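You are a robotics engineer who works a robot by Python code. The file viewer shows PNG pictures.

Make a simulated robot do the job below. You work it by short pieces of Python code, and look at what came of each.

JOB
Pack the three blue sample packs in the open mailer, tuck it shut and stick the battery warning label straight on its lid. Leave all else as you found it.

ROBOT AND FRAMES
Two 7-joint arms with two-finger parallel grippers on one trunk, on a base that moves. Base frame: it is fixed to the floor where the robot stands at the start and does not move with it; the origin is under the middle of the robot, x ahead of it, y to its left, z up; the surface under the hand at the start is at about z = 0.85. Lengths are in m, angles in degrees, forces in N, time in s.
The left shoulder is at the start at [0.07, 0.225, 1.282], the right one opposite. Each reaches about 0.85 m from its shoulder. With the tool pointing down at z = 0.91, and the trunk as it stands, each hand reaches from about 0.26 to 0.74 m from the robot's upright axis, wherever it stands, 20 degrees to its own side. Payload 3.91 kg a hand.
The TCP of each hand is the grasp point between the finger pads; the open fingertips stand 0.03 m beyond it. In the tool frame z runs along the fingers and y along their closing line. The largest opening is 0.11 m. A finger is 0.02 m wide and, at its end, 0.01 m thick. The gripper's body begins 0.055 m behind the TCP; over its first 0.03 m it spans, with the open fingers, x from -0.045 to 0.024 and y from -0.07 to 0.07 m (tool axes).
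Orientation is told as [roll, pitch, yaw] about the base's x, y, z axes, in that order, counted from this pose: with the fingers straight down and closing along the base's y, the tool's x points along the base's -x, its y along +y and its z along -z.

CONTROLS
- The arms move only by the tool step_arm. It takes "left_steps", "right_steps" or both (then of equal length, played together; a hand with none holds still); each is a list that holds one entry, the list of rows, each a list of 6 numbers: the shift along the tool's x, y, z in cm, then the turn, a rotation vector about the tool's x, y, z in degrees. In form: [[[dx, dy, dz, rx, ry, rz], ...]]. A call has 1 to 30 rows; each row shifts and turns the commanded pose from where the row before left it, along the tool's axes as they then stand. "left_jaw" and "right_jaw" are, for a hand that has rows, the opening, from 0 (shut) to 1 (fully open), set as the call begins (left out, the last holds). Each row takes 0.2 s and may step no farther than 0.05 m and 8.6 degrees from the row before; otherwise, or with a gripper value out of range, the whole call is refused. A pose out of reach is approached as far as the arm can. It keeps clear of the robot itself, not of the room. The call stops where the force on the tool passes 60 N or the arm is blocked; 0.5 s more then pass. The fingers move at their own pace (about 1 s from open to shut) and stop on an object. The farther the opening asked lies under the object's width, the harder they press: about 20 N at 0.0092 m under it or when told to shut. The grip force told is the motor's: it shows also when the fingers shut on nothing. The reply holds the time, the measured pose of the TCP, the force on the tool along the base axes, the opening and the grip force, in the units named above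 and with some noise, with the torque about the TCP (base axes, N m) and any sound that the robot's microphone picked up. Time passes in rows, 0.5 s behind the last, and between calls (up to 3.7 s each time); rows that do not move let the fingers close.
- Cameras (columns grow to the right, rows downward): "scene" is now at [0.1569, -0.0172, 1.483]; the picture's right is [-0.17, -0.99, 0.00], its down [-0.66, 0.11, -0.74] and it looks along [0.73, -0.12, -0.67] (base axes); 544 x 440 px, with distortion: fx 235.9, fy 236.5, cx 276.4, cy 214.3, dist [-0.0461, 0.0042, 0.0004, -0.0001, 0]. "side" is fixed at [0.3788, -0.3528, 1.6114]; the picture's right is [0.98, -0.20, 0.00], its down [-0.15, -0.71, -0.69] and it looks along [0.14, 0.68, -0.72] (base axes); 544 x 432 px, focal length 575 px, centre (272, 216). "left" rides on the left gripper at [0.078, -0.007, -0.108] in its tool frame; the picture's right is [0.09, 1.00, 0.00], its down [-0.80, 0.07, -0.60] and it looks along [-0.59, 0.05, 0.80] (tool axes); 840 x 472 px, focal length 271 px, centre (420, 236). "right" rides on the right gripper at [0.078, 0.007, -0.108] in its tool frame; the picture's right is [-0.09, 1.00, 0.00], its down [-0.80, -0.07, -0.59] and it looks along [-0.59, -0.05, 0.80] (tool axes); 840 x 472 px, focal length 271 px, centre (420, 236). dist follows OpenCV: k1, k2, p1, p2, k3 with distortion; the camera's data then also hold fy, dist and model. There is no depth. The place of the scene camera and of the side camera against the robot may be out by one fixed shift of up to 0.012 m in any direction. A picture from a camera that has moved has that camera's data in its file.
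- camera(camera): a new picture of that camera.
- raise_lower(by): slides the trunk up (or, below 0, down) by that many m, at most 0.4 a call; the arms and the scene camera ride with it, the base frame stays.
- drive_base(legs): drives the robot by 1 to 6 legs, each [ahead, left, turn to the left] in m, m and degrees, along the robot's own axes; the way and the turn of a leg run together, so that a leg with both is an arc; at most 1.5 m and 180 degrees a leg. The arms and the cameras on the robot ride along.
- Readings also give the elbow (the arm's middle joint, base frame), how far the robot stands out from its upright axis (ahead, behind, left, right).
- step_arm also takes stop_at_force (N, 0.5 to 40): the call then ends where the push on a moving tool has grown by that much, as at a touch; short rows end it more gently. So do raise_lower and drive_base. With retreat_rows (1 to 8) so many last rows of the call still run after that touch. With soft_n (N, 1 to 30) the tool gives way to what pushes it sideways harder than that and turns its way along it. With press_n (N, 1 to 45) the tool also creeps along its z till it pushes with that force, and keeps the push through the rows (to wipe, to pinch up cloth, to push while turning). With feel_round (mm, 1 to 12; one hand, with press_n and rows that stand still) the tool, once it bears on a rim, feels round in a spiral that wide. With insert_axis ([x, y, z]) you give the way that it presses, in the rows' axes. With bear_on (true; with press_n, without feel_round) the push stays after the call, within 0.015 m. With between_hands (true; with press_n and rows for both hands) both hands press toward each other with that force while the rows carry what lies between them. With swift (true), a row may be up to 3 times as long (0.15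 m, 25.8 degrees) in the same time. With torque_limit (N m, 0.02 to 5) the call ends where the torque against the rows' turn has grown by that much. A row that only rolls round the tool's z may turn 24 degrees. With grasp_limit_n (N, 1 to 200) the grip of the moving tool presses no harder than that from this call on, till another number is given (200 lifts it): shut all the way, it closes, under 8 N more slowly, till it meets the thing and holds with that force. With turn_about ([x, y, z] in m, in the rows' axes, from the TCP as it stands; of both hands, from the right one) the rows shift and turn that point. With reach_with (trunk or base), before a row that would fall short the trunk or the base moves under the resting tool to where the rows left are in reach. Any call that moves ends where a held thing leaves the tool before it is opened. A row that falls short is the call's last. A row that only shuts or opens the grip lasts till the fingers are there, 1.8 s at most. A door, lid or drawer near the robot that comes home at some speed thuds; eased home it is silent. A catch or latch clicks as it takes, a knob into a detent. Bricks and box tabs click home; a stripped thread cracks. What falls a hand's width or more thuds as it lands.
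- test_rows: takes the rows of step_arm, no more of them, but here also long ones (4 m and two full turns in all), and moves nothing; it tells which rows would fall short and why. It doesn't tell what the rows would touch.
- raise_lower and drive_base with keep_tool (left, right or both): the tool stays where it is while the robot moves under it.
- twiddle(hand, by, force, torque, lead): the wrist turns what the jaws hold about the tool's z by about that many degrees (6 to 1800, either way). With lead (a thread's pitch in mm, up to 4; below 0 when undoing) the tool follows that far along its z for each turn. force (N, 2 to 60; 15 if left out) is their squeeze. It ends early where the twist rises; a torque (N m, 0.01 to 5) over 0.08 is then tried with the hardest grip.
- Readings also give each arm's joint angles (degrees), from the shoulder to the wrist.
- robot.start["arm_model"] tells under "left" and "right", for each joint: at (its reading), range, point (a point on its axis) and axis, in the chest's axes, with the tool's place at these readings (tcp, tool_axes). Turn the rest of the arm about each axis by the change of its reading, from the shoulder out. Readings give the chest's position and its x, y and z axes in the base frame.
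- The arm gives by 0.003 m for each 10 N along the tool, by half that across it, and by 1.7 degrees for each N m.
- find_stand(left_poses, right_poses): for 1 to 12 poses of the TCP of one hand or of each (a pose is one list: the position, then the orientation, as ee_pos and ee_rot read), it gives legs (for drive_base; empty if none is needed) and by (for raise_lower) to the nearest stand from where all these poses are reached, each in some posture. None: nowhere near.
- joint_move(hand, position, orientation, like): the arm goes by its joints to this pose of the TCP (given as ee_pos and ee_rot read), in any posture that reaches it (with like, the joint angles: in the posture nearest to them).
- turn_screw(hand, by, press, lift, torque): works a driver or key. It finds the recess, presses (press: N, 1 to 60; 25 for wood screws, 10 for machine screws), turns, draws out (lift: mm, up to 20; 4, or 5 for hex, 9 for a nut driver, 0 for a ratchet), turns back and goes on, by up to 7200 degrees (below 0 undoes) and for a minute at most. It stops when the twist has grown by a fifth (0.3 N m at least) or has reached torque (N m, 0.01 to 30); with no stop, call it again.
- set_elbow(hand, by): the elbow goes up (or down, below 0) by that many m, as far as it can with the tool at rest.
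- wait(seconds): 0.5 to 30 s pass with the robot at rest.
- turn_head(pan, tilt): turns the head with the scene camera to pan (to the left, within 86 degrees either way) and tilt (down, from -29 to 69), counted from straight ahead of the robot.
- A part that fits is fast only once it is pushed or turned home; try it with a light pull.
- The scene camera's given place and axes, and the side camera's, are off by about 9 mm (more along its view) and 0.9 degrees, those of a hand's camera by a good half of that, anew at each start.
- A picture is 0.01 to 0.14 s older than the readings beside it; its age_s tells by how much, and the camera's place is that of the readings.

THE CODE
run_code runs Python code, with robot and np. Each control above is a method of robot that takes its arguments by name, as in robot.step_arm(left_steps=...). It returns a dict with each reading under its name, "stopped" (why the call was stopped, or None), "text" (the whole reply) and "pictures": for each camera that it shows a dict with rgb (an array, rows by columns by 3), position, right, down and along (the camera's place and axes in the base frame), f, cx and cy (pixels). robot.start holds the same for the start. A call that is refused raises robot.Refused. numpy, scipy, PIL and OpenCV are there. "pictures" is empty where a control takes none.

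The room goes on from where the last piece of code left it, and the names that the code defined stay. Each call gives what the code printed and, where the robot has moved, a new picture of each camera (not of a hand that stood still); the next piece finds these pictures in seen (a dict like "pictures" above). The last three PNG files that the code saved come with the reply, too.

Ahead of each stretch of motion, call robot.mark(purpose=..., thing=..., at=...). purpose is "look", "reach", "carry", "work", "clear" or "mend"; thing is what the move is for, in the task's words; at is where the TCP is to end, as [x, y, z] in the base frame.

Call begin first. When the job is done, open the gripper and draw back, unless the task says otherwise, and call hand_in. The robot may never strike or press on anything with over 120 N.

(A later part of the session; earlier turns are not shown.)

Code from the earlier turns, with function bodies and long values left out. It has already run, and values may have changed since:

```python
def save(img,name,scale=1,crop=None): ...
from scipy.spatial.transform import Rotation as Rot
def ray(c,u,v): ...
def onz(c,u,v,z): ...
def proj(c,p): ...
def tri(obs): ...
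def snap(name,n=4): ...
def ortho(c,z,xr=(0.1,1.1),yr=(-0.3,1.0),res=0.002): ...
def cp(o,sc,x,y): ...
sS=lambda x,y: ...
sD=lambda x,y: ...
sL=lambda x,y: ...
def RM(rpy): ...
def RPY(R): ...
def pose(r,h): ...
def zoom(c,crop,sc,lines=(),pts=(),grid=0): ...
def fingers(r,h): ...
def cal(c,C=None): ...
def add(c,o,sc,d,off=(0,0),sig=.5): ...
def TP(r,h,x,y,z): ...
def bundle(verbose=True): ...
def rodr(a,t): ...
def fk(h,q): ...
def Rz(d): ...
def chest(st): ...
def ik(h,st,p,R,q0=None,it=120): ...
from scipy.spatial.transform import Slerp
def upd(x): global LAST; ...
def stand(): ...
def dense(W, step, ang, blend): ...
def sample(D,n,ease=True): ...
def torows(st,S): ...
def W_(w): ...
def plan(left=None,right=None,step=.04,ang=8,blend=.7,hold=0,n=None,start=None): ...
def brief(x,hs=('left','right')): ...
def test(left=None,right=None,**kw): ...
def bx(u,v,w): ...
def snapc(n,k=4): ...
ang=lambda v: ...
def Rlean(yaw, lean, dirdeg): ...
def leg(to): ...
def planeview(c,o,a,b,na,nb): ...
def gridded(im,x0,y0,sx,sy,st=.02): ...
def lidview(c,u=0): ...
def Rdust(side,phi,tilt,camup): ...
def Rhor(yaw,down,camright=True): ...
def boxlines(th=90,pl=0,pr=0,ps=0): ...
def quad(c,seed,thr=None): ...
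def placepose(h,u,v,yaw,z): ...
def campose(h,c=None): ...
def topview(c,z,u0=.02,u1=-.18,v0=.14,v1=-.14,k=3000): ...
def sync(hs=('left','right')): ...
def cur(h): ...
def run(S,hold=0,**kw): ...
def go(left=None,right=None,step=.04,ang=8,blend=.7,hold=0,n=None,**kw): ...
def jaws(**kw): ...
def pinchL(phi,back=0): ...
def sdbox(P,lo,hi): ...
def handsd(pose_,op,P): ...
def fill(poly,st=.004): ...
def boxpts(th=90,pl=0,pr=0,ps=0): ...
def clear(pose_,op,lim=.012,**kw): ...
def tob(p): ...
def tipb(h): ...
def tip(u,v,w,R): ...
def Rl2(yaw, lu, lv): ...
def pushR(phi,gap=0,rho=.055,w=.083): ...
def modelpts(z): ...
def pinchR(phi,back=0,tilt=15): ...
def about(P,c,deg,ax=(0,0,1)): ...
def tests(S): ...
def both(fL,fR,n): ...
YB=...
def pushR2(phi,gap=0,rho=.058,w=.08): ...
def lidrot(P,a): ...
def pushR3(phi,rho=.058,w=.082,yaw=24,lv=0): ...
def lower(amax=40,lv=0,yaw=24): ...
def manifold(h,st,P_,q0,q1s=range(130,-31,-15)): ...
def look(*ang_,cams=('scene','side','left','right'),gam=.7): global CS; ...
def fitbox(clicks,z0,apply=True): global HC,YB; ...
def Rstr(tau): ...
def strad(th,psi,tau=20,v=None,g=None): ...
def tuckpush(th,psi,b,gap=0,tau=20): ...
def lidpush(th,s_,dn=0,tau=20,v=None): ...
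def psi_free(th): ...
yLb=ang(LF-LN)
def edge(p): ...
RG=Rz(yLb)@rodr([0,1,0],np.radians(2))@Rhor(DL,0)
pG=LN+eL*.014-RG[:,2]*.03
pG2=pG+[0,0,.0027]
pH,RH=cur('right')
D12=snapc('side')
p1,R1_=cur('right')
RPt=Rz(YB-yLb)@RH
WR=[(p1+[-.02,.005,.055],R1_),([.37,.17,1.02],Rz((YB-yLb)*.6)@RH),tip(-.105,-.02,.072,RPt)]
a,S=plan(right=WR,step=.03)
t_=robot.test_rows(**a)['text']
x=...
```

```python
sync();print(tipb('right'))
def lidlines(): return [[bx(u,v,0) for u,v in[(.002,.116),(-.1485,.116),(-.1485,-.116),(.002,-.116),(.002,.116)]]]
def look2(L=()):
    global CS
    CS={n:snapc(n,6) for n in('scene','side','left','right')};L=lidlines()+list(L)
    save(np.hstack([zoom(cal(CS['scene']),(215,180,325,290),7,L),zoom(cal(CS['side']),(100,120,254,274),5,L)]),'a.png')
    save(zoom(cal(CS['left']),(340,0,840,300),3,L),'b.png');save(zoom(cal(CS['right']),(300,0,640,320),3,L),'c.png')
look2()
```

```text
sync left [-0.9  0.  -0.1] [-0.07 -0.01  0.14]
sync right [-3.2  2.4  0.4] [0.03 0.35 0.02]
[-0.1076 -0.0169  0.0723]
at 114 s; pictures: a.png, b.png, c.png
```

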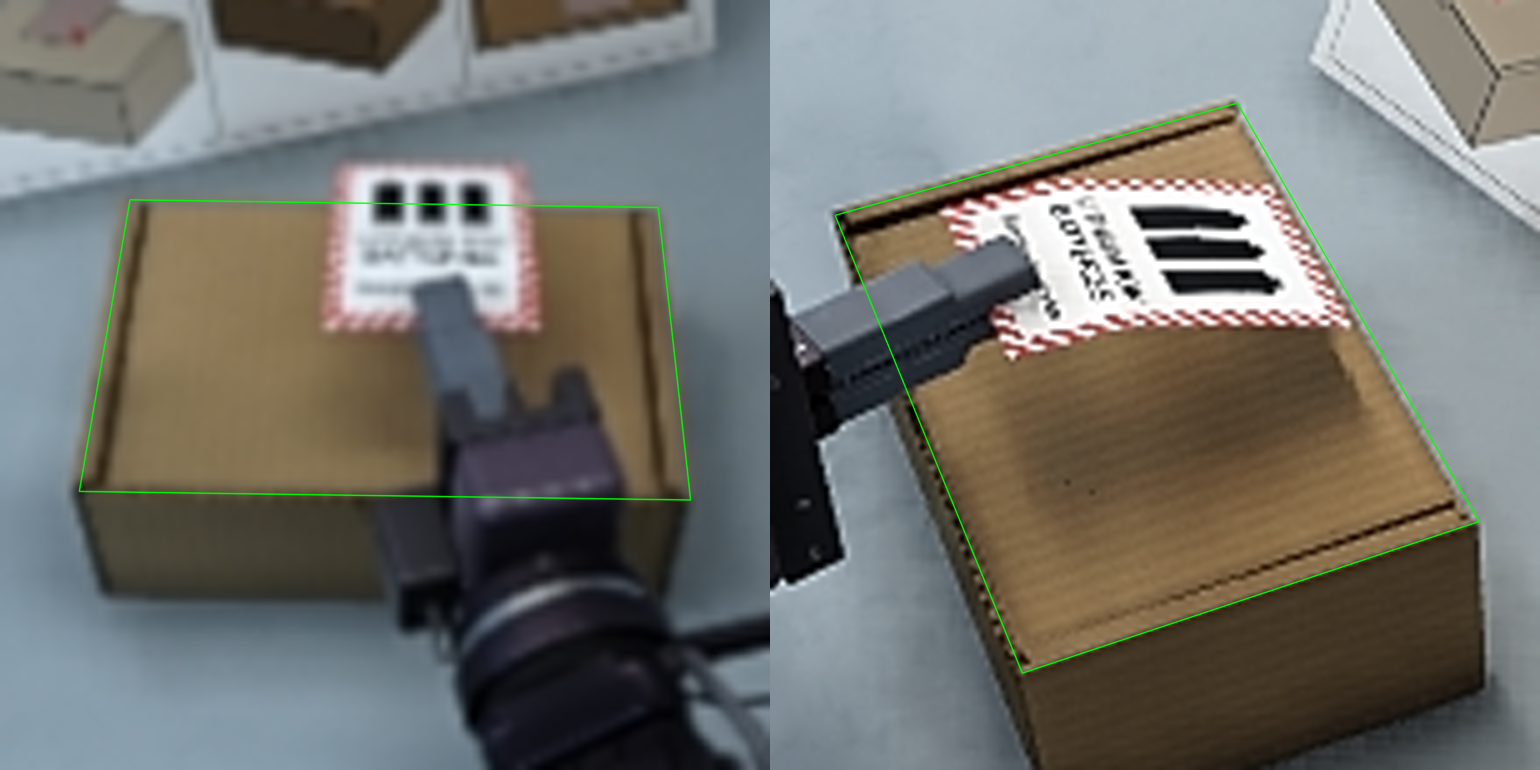

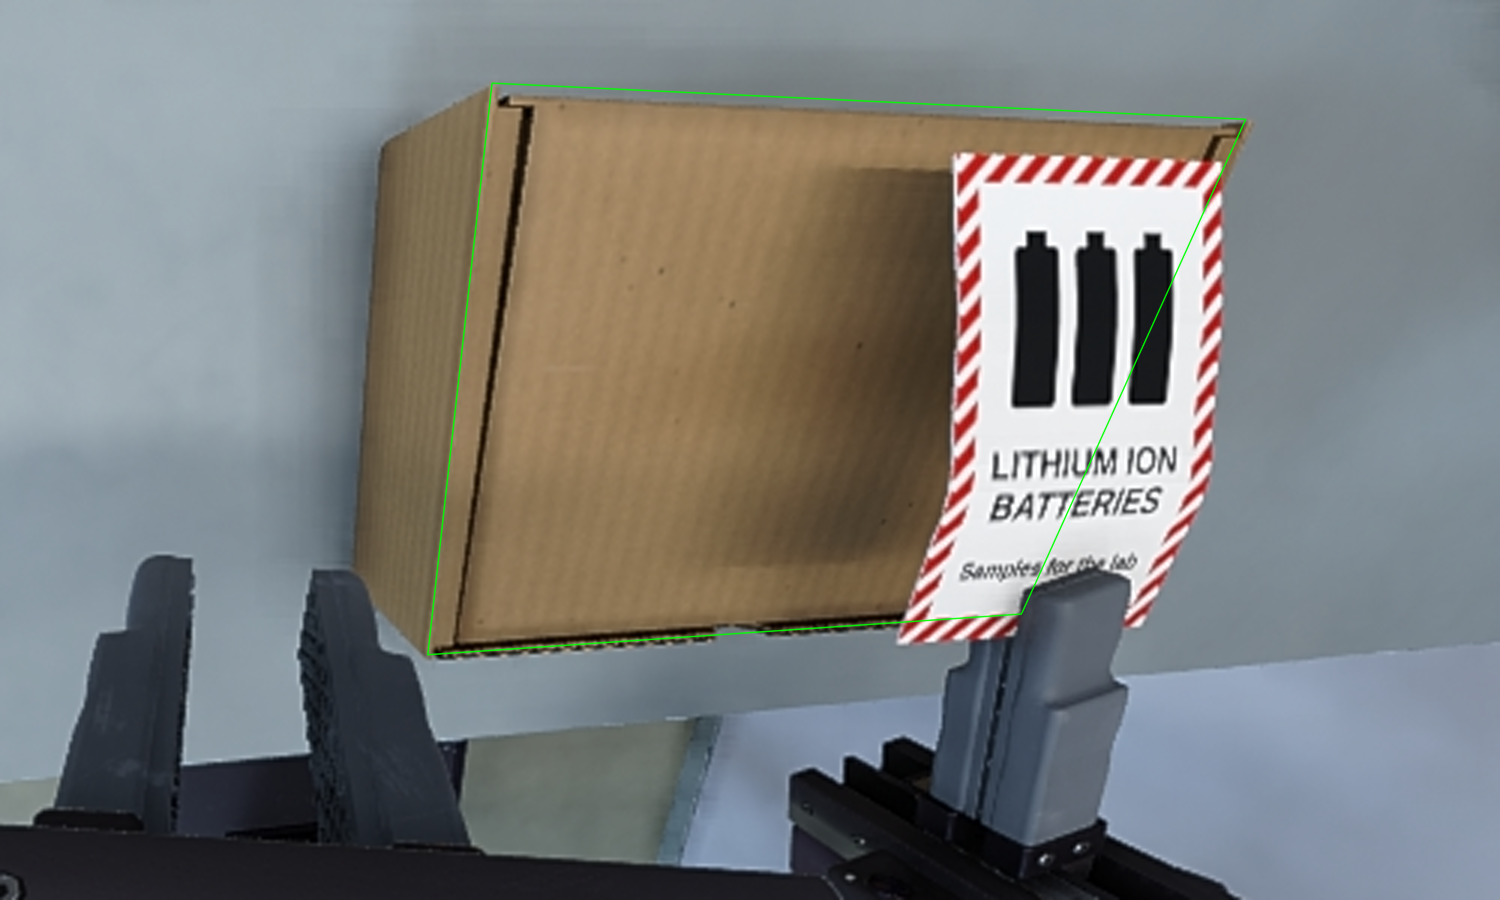

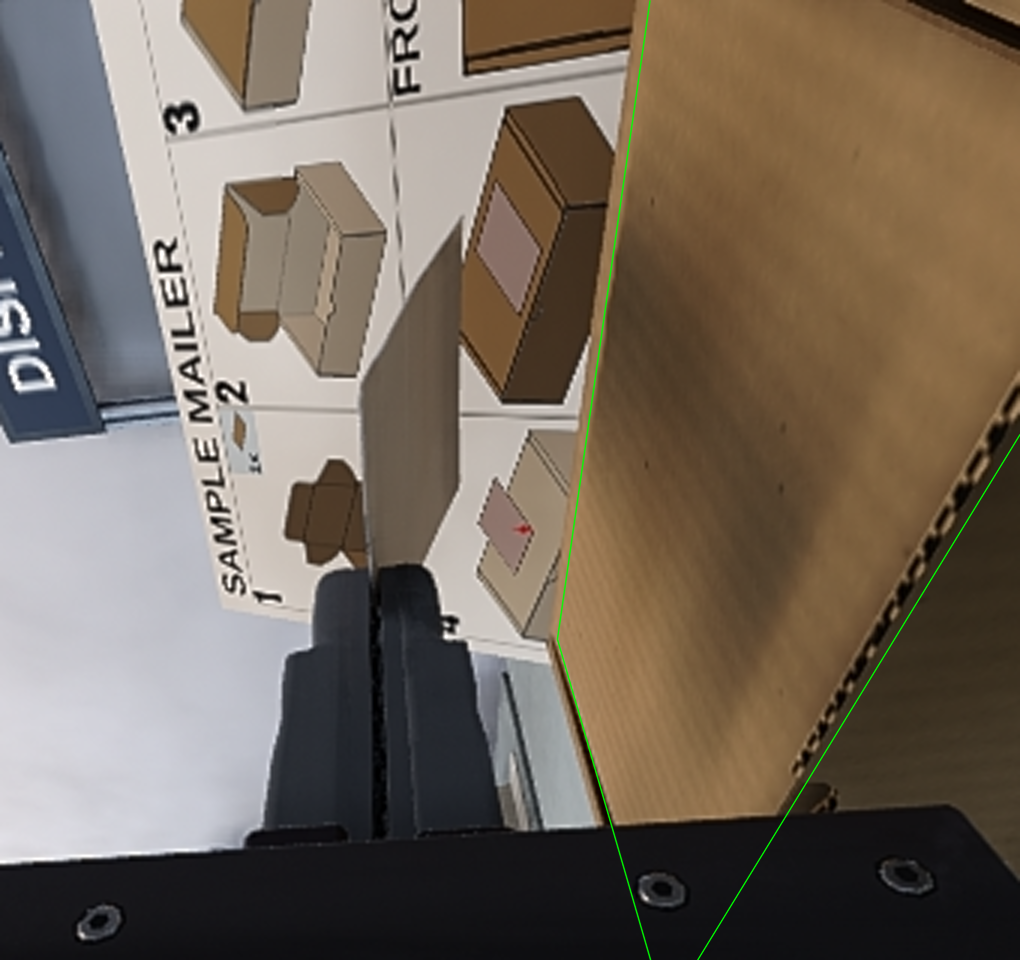

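```python
SRC={'scene':((215,180),7,0),'side':((100,120),5,770),'left':((340,0),3,0),'right':((300,0),3,0)}
def tric(**kw): 
    p,e=tri([(cal(CS[n]),)+cp(SRC[n][0],SRC[n][1],x-SRC[n][2],y) for n,(x,y) in kw.items()]);return tob(p),e
Lc=dict(NL=tric(scene=(321,332),side=(941,207),left=(897,645)),NR=tric(scene=(543,333),side=(1011,359),left=(1141,625)),FL=tric(scene=(335,162),side=(1271,186),left=(953,153),right=(459,490)),FR=tric(scene=(529,165),side=(1353,328),left=(1221,162),right=(463,215)))
for k,v in Lc.items():print(k,*v)
print(ang(Lc['NL'][0]-Lc['NR'][0])-90,ang(Lc['FL'][0]-Lc['FR'][0])-90,ang(Lc['FL'][0]+Lc['FR'][0]-Lc['NL'][0]-Lc['NR'][0]))
Bc=dict(BL=tric(scene=(128,198),side=(1235,99),left=(490,86)),BR=tric(scene=(660,207),side=(1478,522),left=(1252,120)),FL=tric(scene=(73,484),side=(835,213),left=(428,657)),FR=tric(scene=(690,495),side=(1022,672)))
for k,v in Bc.items():print(k,*v)
```

```text
NL [-0.1241  0.0216  0.0697] [0.0015, 0.0006, 0.0012]
NR [-0.1236 -0.0565  0.0697] [0.0006, 0.0004, 0.0002]
FL [-0.0155  0.0227  0.0419] [0.0013, 0.0029, 0.0005, 0.0019]
FR [-0.0153 -0.0552  0.0416] [0.0016, 0.0018, 0.0005, 0.0026]
0.36649392193419317 0.1794184179171623 0.6385441340981692
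BL [0.0014 0.1166 0.0013] [0.0002, 0.0002, 0.0004]
BR [ 0.0014 -0.117   0.0009] [0.0002, 0.0001, 0.0003]
FL [-0.148   0.1169  0.0019] [0.0016, 0.0015, 0.0007]
FR [-0.1479 -0.1162  0.0011] [0.0007, 0.0007]
at 114 s; pictures: none, as the robot has not moved
```

```python
p1,R1_=cur('right');Rq=Rz(-.4)@R1_
Rq2=rodr(Rz(YB)@np.array([0,1.,0]),np.radians(6))@Rq
RPr=Rl2(YB+180,6,0)
WR=[tip(-.108,-.02,.05,Rq),tip(-.108,-.02,.032,Rq),tip(-.1115,-.02,.022,Slerp([0,1],Rot.from_matrix([Rq,Rq2]))(.5).as_matrix()),tip(-.1132,-.02,.0145,Rq2)]
WL=[tip(-.05,.08,.07,RPr),tip(-.031,-.02,.035,RPr)]
a,S=plan(left=WL,n=12);a,S2_=plan(right=WR,step=.007,n=12,blend=.3);S.update(S2_);print(len(S['left']),len(S['right']))
print([clear(q_,.001,th=0,pl=90,pr=90,ps=90) for q_ in S['right'][-2:]])
t_=robot.test_rows(left_steps=[torows(cur('left'),S['left']+[tip(-.031,-.02,-.002,RPr)])],right_steps=[torows(cur('right'),S['right']+S['right'][-1:])])['text'];print(t_)
if t_.startswith('every'):
    robot.mark(purpose='carry',thing='battery warning label',at=S['right'][-1][0].tolist())
    x=run(S,left_jaw=0)
```

```text
12 12
[['f+/rim 5', 'f+/lid 4', 'f+/tuck 5'], ['f+/rim 4', 'f+/lid 2', 'f+/tuck 3']]
every row is in reach
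t 117.8 stopped: None | base [-0.2023, 0.2217, 14.3] chest z 1.2791
  left [0.3943, 0.3562, 0.9963] [-0.1, 5.6, -166.2] F [0.3, -1.1, -0.6] T [0.0, 0.0, 0.04] open 0.0 14.2 q [97.9, -6.8, -114.8, 46.7, -72.6, 18.3, -34.4]
  right [0.2889, 0.3188, 0.948] [-82.5, -1.7, 117.9] F [1.5, 0.1, 1.3] T [-0.04, -0.02, -0.02] open 0.0006 20.0 q [36.5, 32.1, -99.2, 102.9, 67.1, -32.2, -56.4]
  > left joints allow a turn about the tool's z of: [160.0, -220.0]
  > right joints allow a turn about the tool's z of: [270.0, -130.0]
at 118 s; pictures: scene, right, left, side
```

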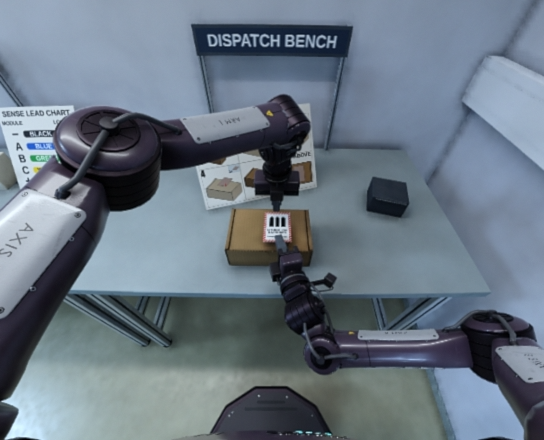

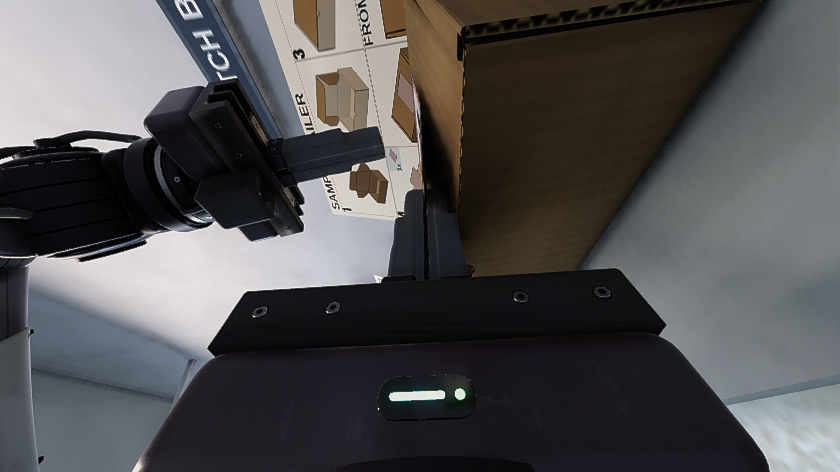

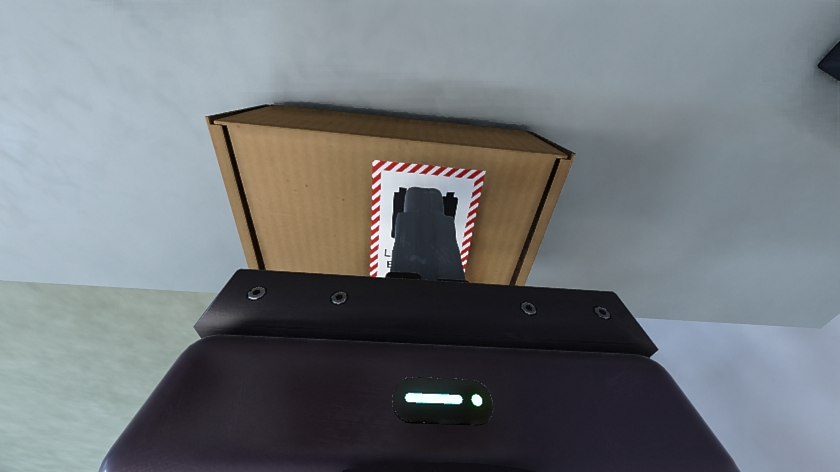

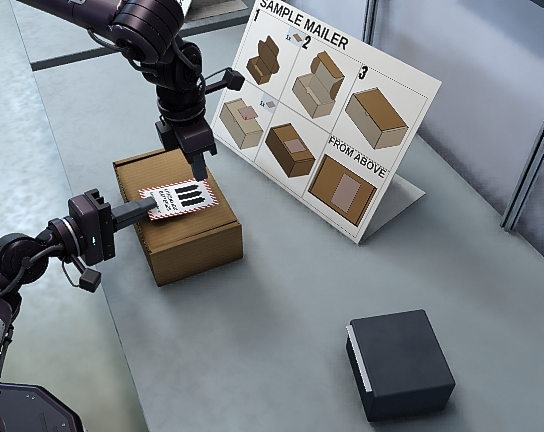

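```python
sync();print(tipb('left'),tipb('right'))
TG=[[bx(u,v,.001) for u,v in[(-.0158,.0185),(-.131,.0185),(-.131,-.0585),(-.0158,-.0585),(-.0158,.0185)]]]
look2(TG)
```

```text
sync left [ 1.4  2.3 -0. ] [0.2  0.24 0.08]
sync right [ 0.7 -2.5 -0.6] [-0.33 -0.33 -0.13]
[-0.0292 -0.018   0.035 ] [-0.1131 -0.0227  0.014 ]
at 118 s; pictures: a.png, b.png, c.png
```

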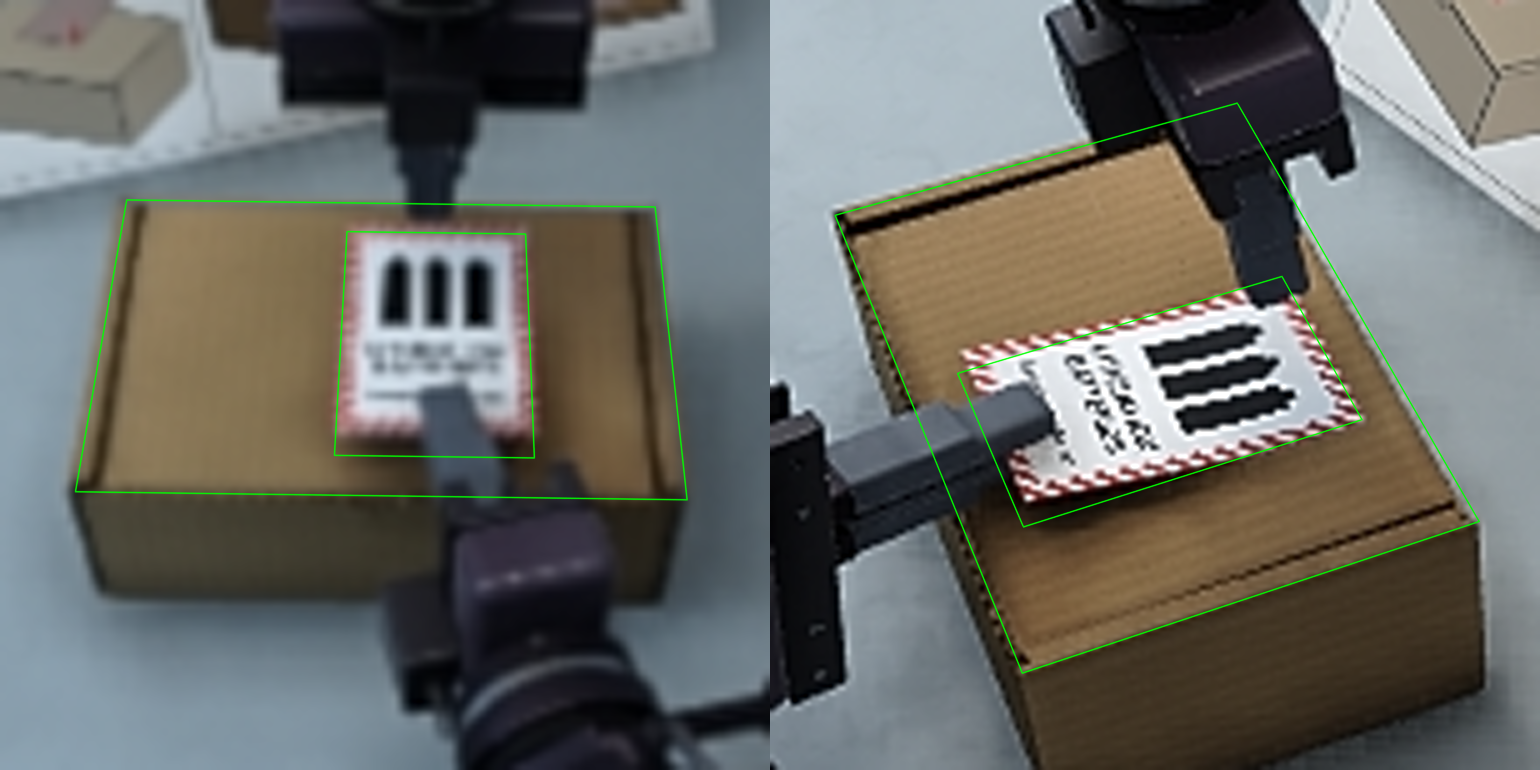

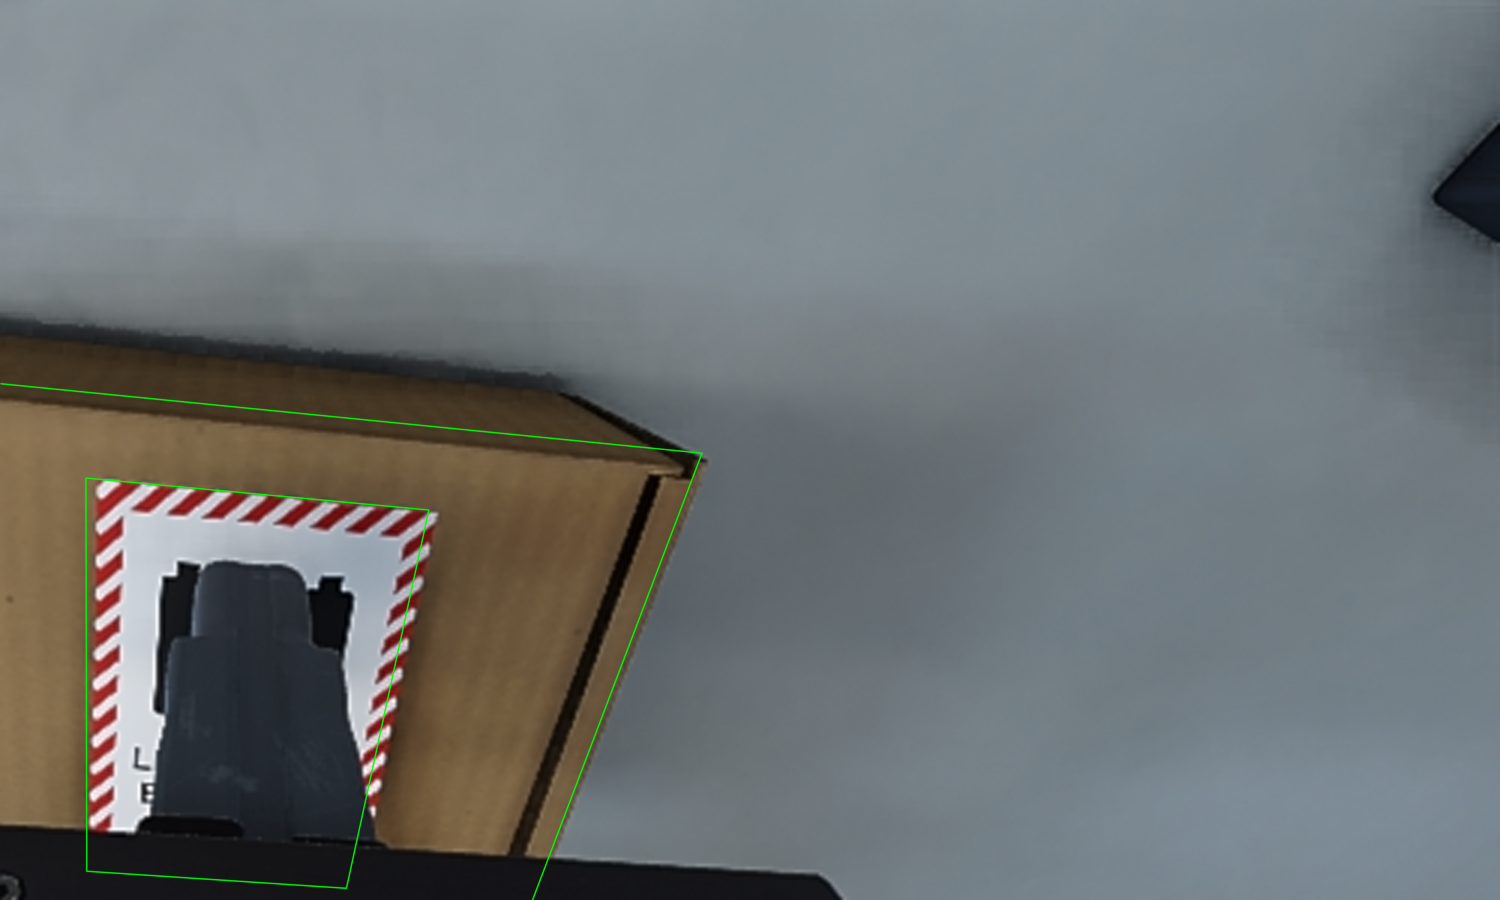

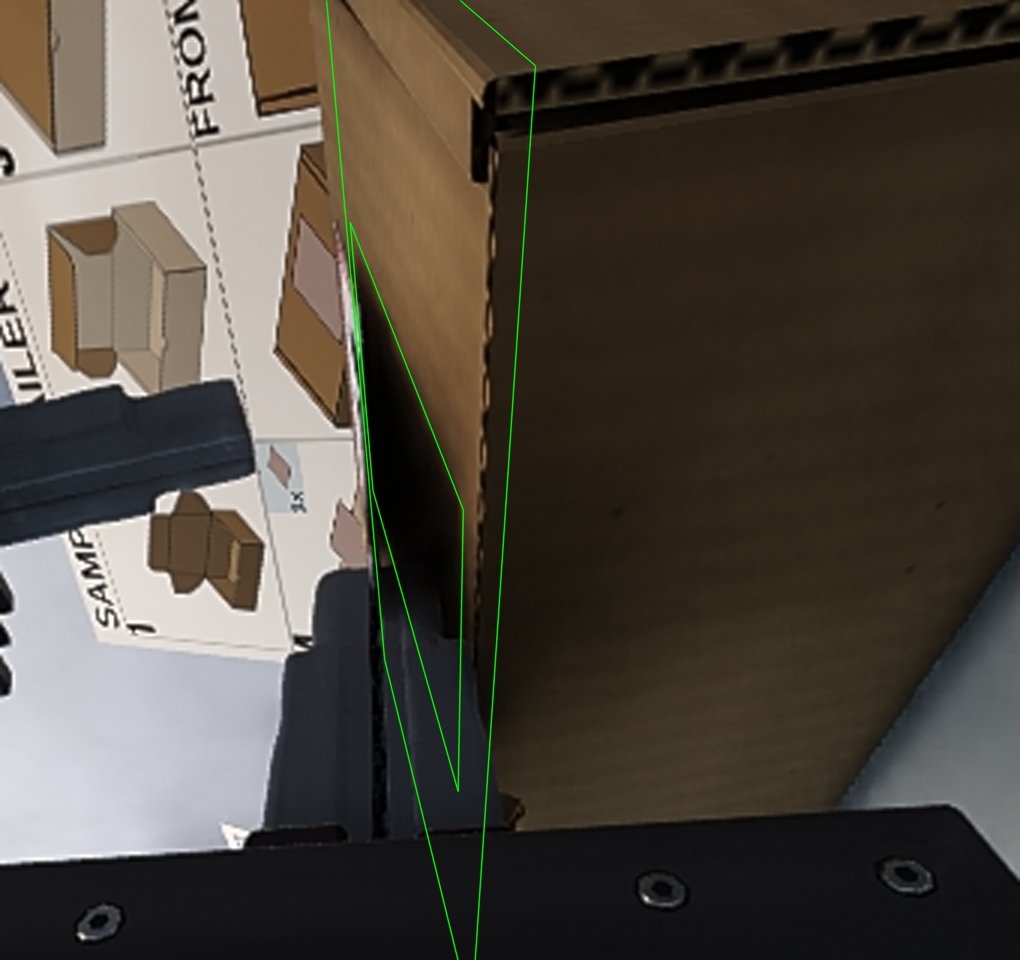

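```python
print(tipb('left'), tipb('right'))
```

```text
[-0.0292 -0.018   0.035 ] [-0.1131 -0.0227  0.014 ]
at 118 s; pictures: none, as the robot has not moved
```

```python
sync()
print(tipb('left'), tipb('right'))
look2(TG)
```

```text
sync left [0. 0. 0.] [0. 0. 0.]
sync right [0. 0. 0.] [0. 0. 0.]
[-0.0292 -0.018   0.035 ] [-0.1131 -0.0227  0.014 ]
at 118 s; pictures: a.png, b.png, c.png
```

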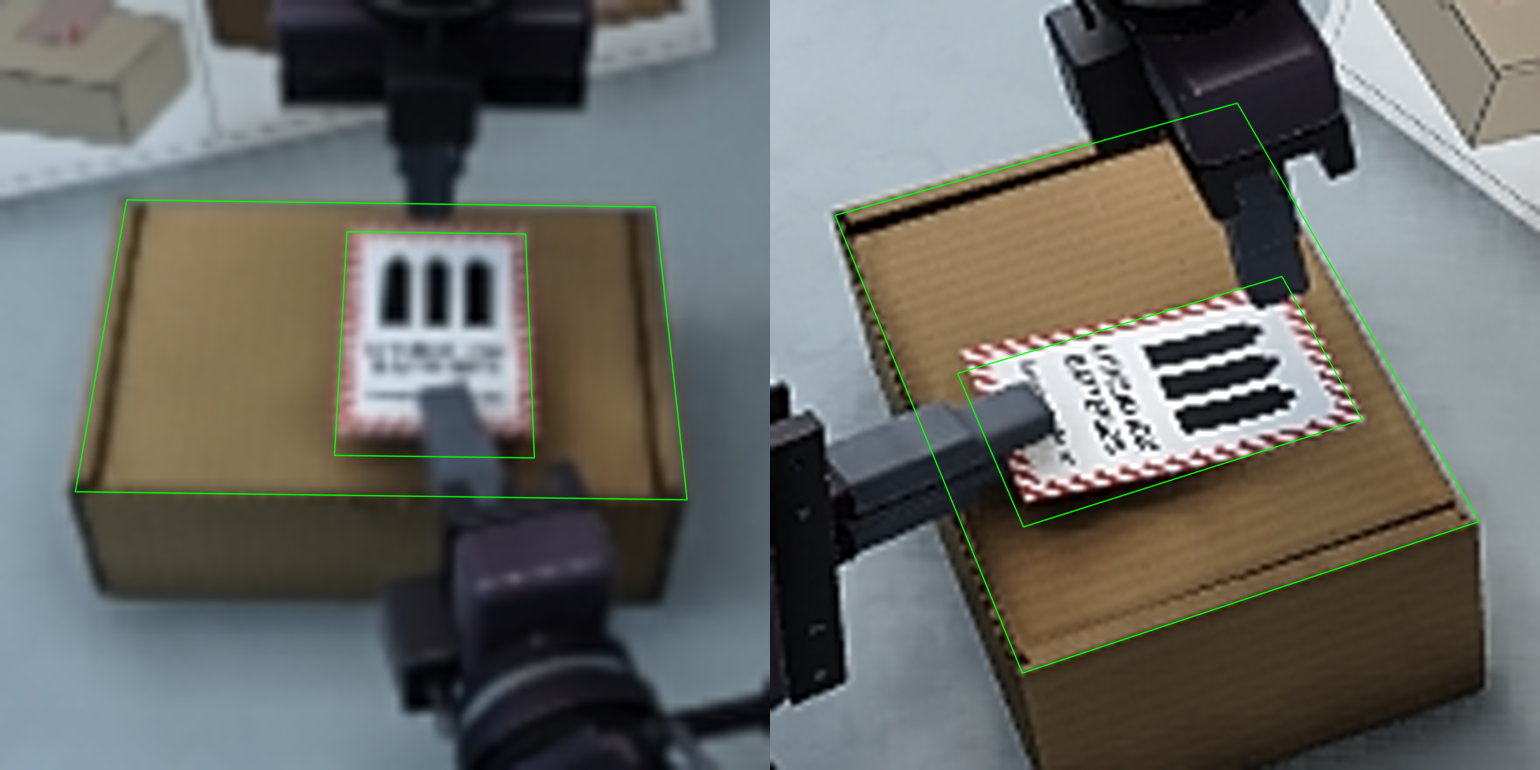

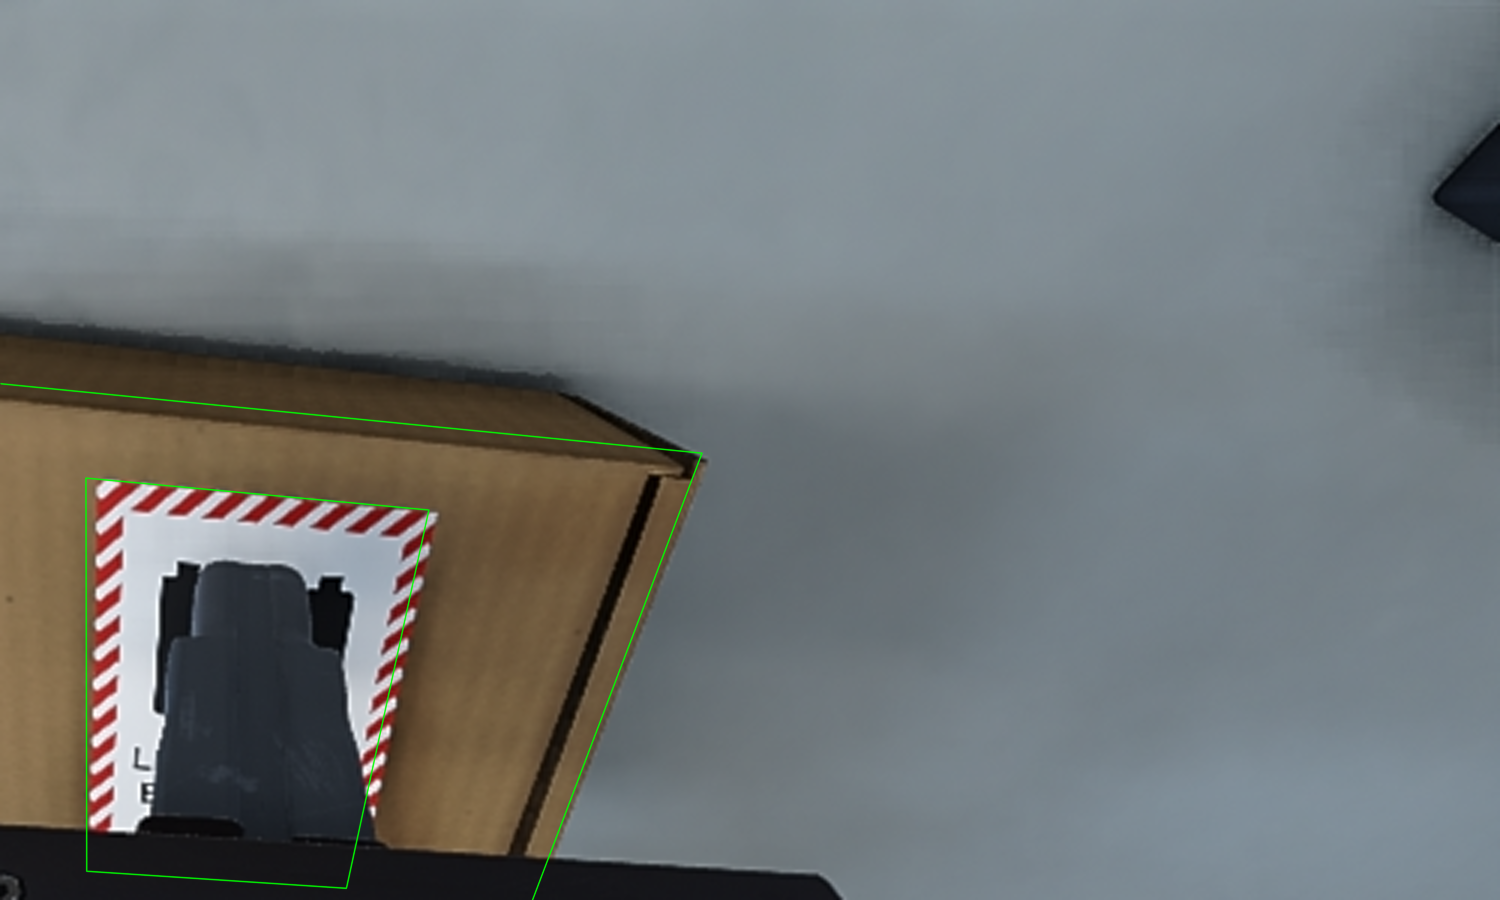

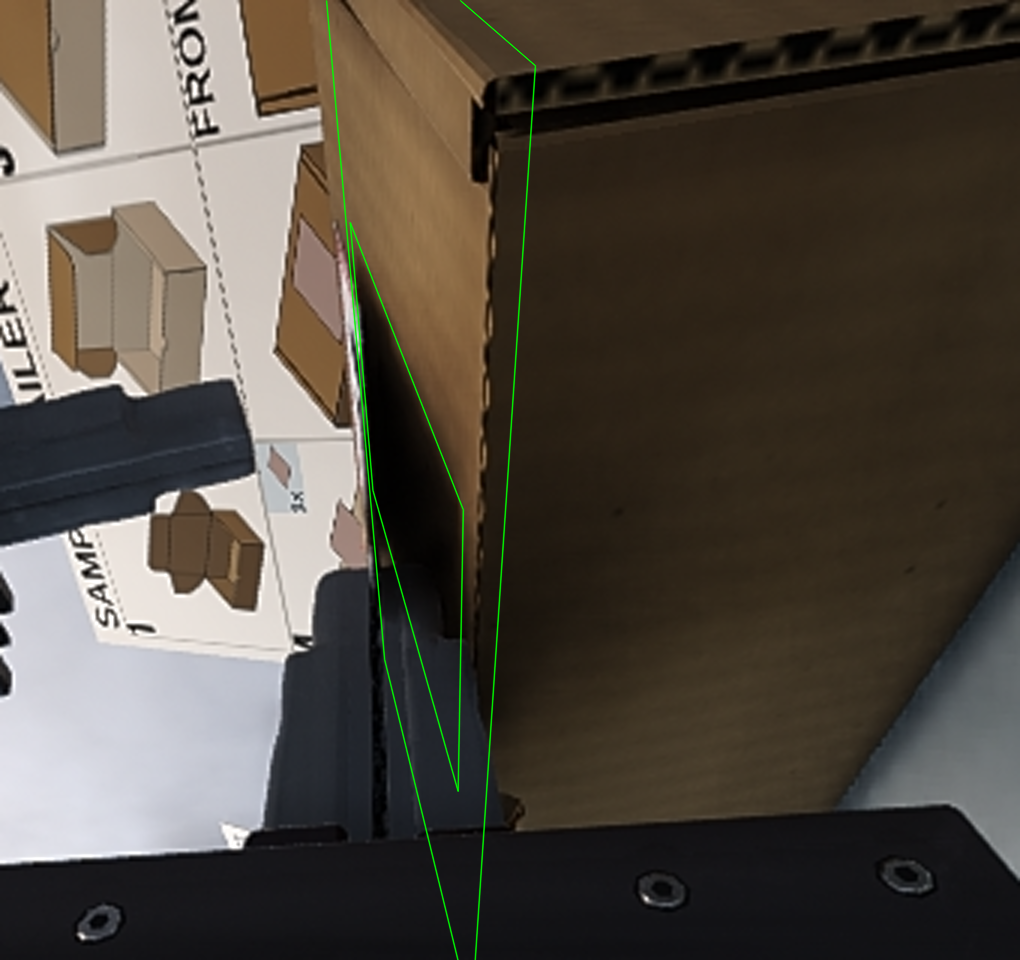

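```python
P=tip(-0.029,-0.020,-0.004,RPr)
robot.mark(purpose="work",thing="battery warning label",at=[float(a) for a in P[0]])
x=go(left=[P],n=9,stop_at_force=4)
print(tipb('left'))
look2(TG)
```

```text
t 120.1 stopped: stopped in row 8 (left hand): the force on the tool changed by as much as was asked; the commanded pose now lies on the row's line, as far along as the tool got | base [-0.2023, 0.2217, 14.3] chest z 1.2791
  left [0.3912, 0.355, 0.9663] [0.2, 5.9, -166.5] F [0.2, 0.2, 0.5] T [0.02, 0.02, 0.0] open 0.0 14.4 q [94.8, -6.6, -115.4, 47.0, -69.7, 16.0, -34.1]
  > left joints allow a turn about the tool's z of: [160.0, -220.0]
  > stopped in row 8 (left hand): the force on the tool changed by as much as was asked; the commanded pose now lies on the row's line, as far along as the tool got
[-0.0306 -0.0193  0.0043]
at 120 s; pictures: scene, left, side, a.png, b.png, c.png
```

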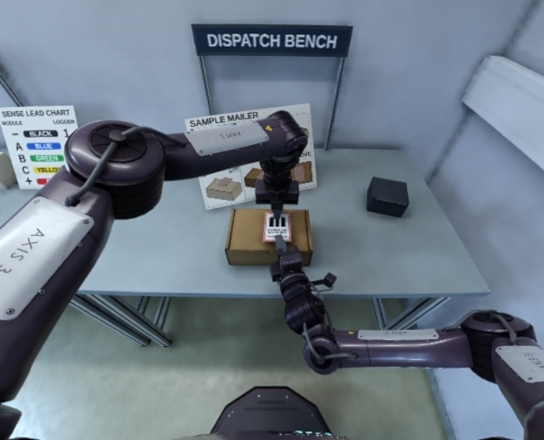

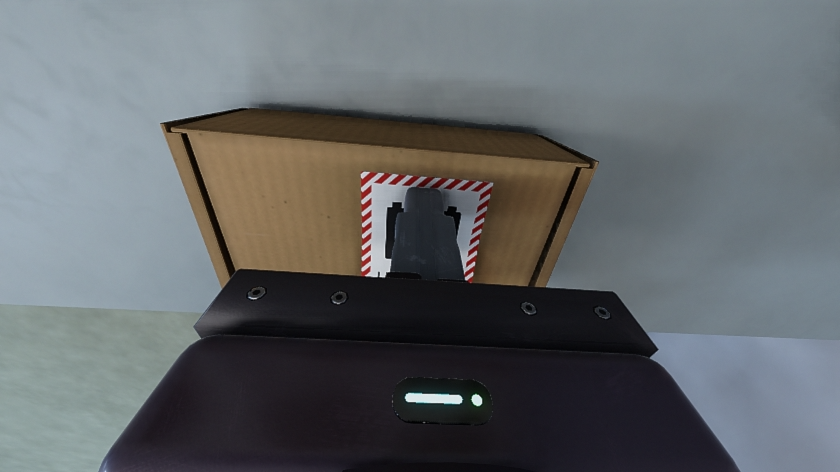

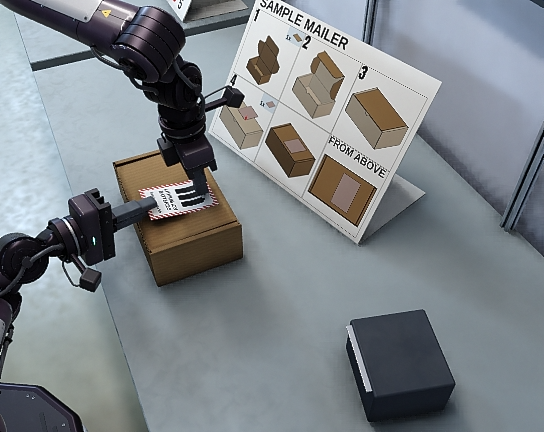

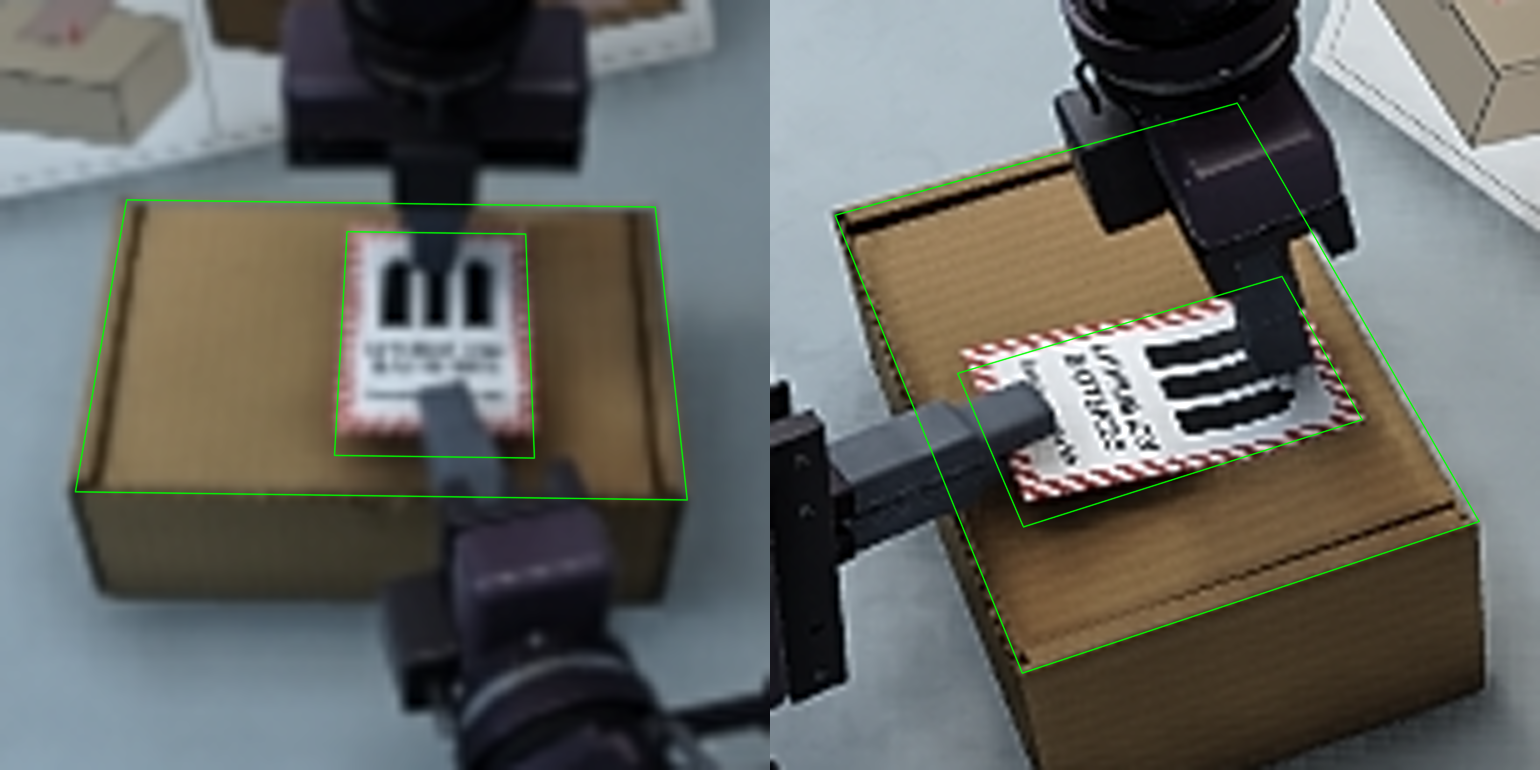

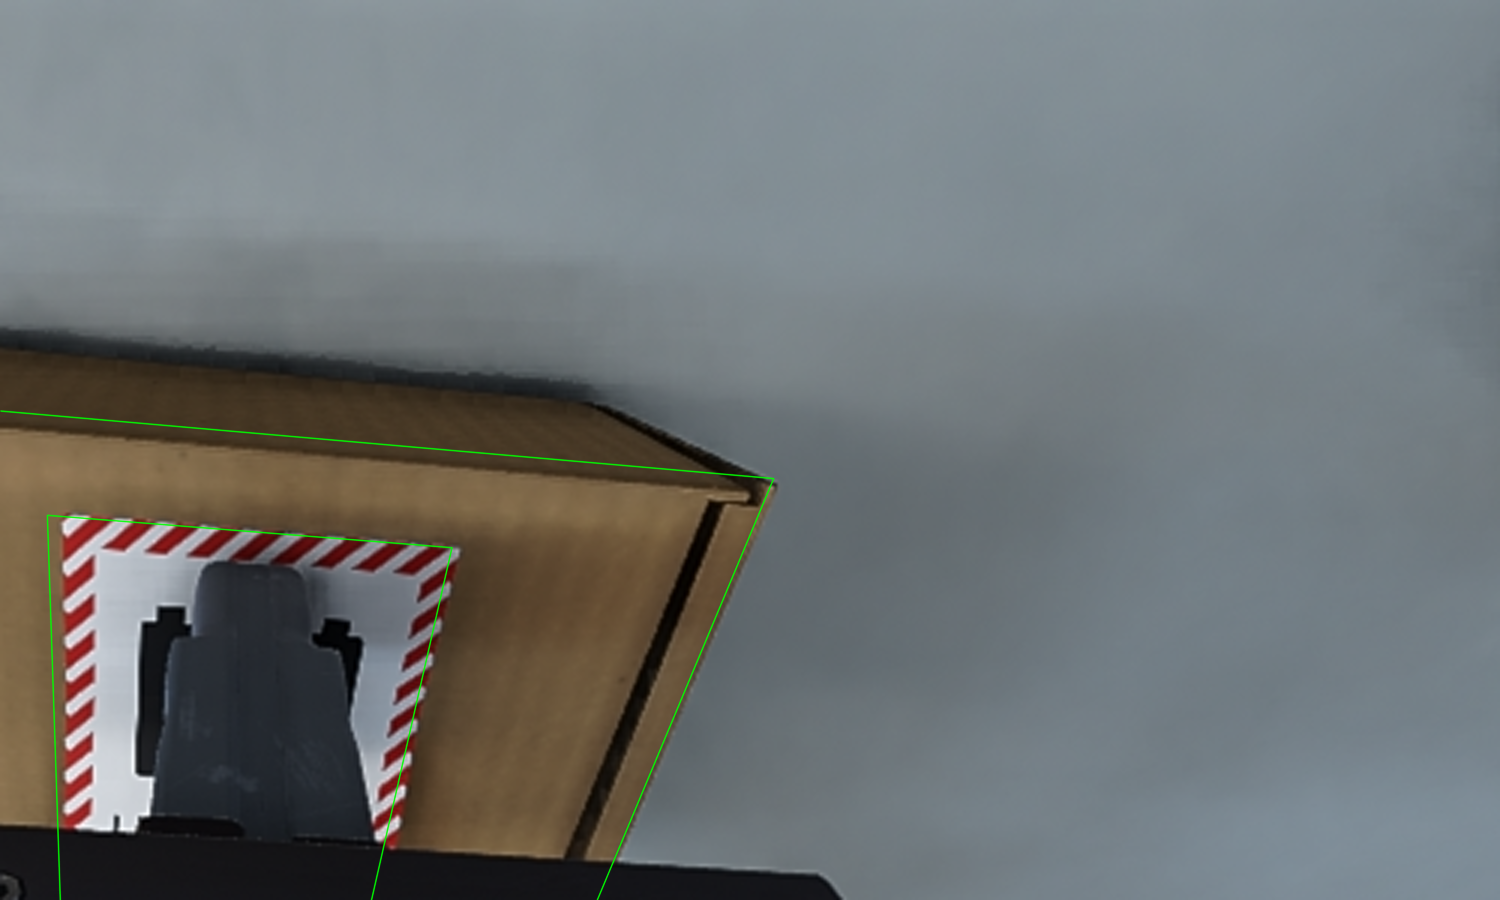

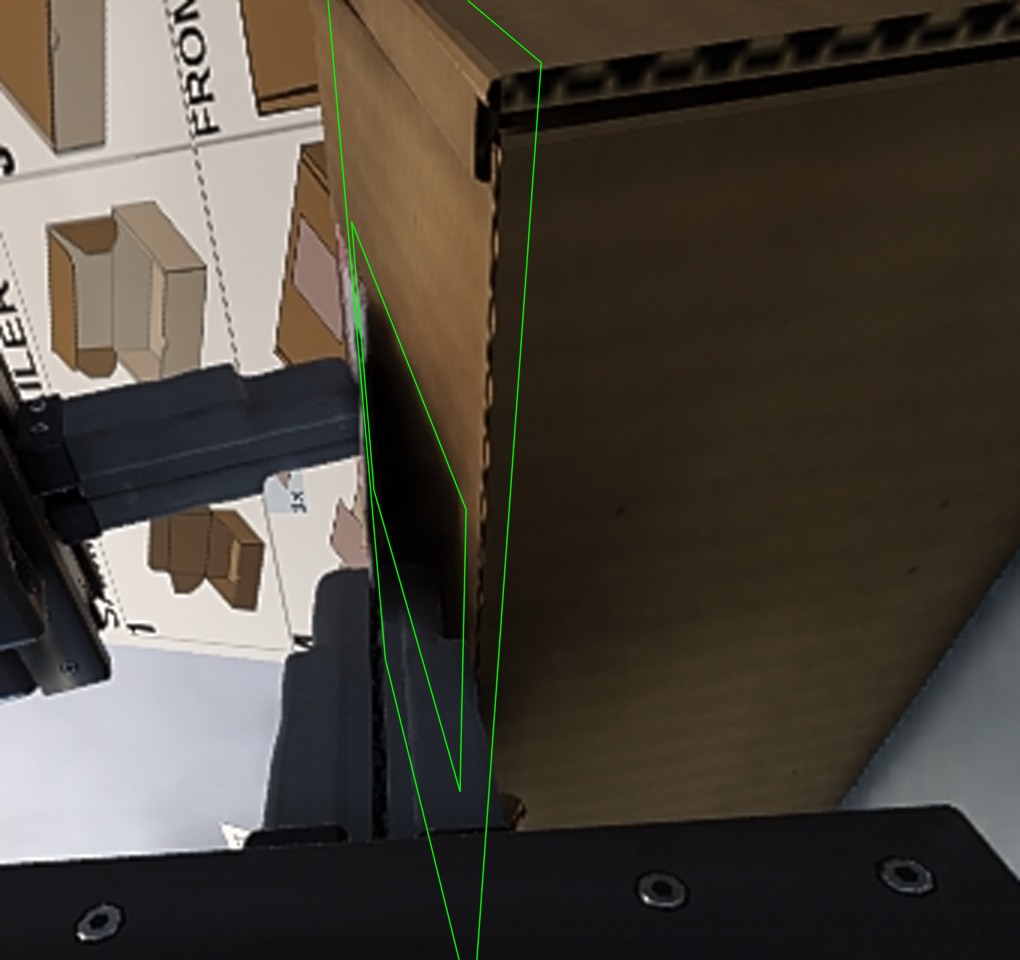

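```python
sync()
x=upd(robot.step_arm(left_steps=[[[0.]*6]*4],press_n=6,bear_on=True));brief(x)
sync(('right',))
p0,R0=cur('right')
u0,v0,w0=tipb('right')
zt=R0[:,2];d=-np.array([zt[0],zt[1],0]);d/=np.linalg.norm(d)
up=np.array([0,0,1.])
W1=(p0+up*.0035,R0)
W2=(p0+up*.005+d*.045,R0)
W3=(p0+up*.012+d*.085+(bx(0,-.05,0)-bx(0,0,0)),R0)
print(tob(W2[0]+zt*.03),tob(W3[0]+zt*.03))
test(right=[W1,W2,W3])
```

```text
sync left [-0.1 -0.9 -0.4] [ 0.03 -0.27 -0.16]
sync right [0.3 0.3 0.4] [-0.01  0.02  0.02]
t 121.2 stopped: None | base [-0.2023, 0.2217, 14.3] chest z 1.2794
  left [0.3935, 0.3549, 0.9673] [0.3, 5.9, -166.6] F [-0.3, -0.9, 6.2] T [-0.02, 0.06, 0.01] open 0.0 14.3 q [94.6, -6.7, -115.6, 46.5, -69.5, 16.2, -34.3]
  right [0.2891, 0.3191, 0.9483] [-82.5, -1.8, 117.9] F [-0.2, 0.1, -1.0] T [0.06, 0.03, 0.06] open 0.0006 19.5 q [36.5, 32.0, -99.2, 102.8, 66.9, -32.2, -56.1]
  > left_mean force: [-0.93, -0.03, 4.73]
  > right_mean force: [1.24, 0.65, -0.43]
  > left joints allow a turn about the tool's z of: [160.0, -220.0]
sync right [-0.1 -0.1  0. ] [ 0.1  -0.    0.01]
[-0.1565 -0.0336  0.0193] [-0.1952 -0.0935  0.0263]
5 rows: every row is in reach
at 121 s; pictures: scene, side
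```

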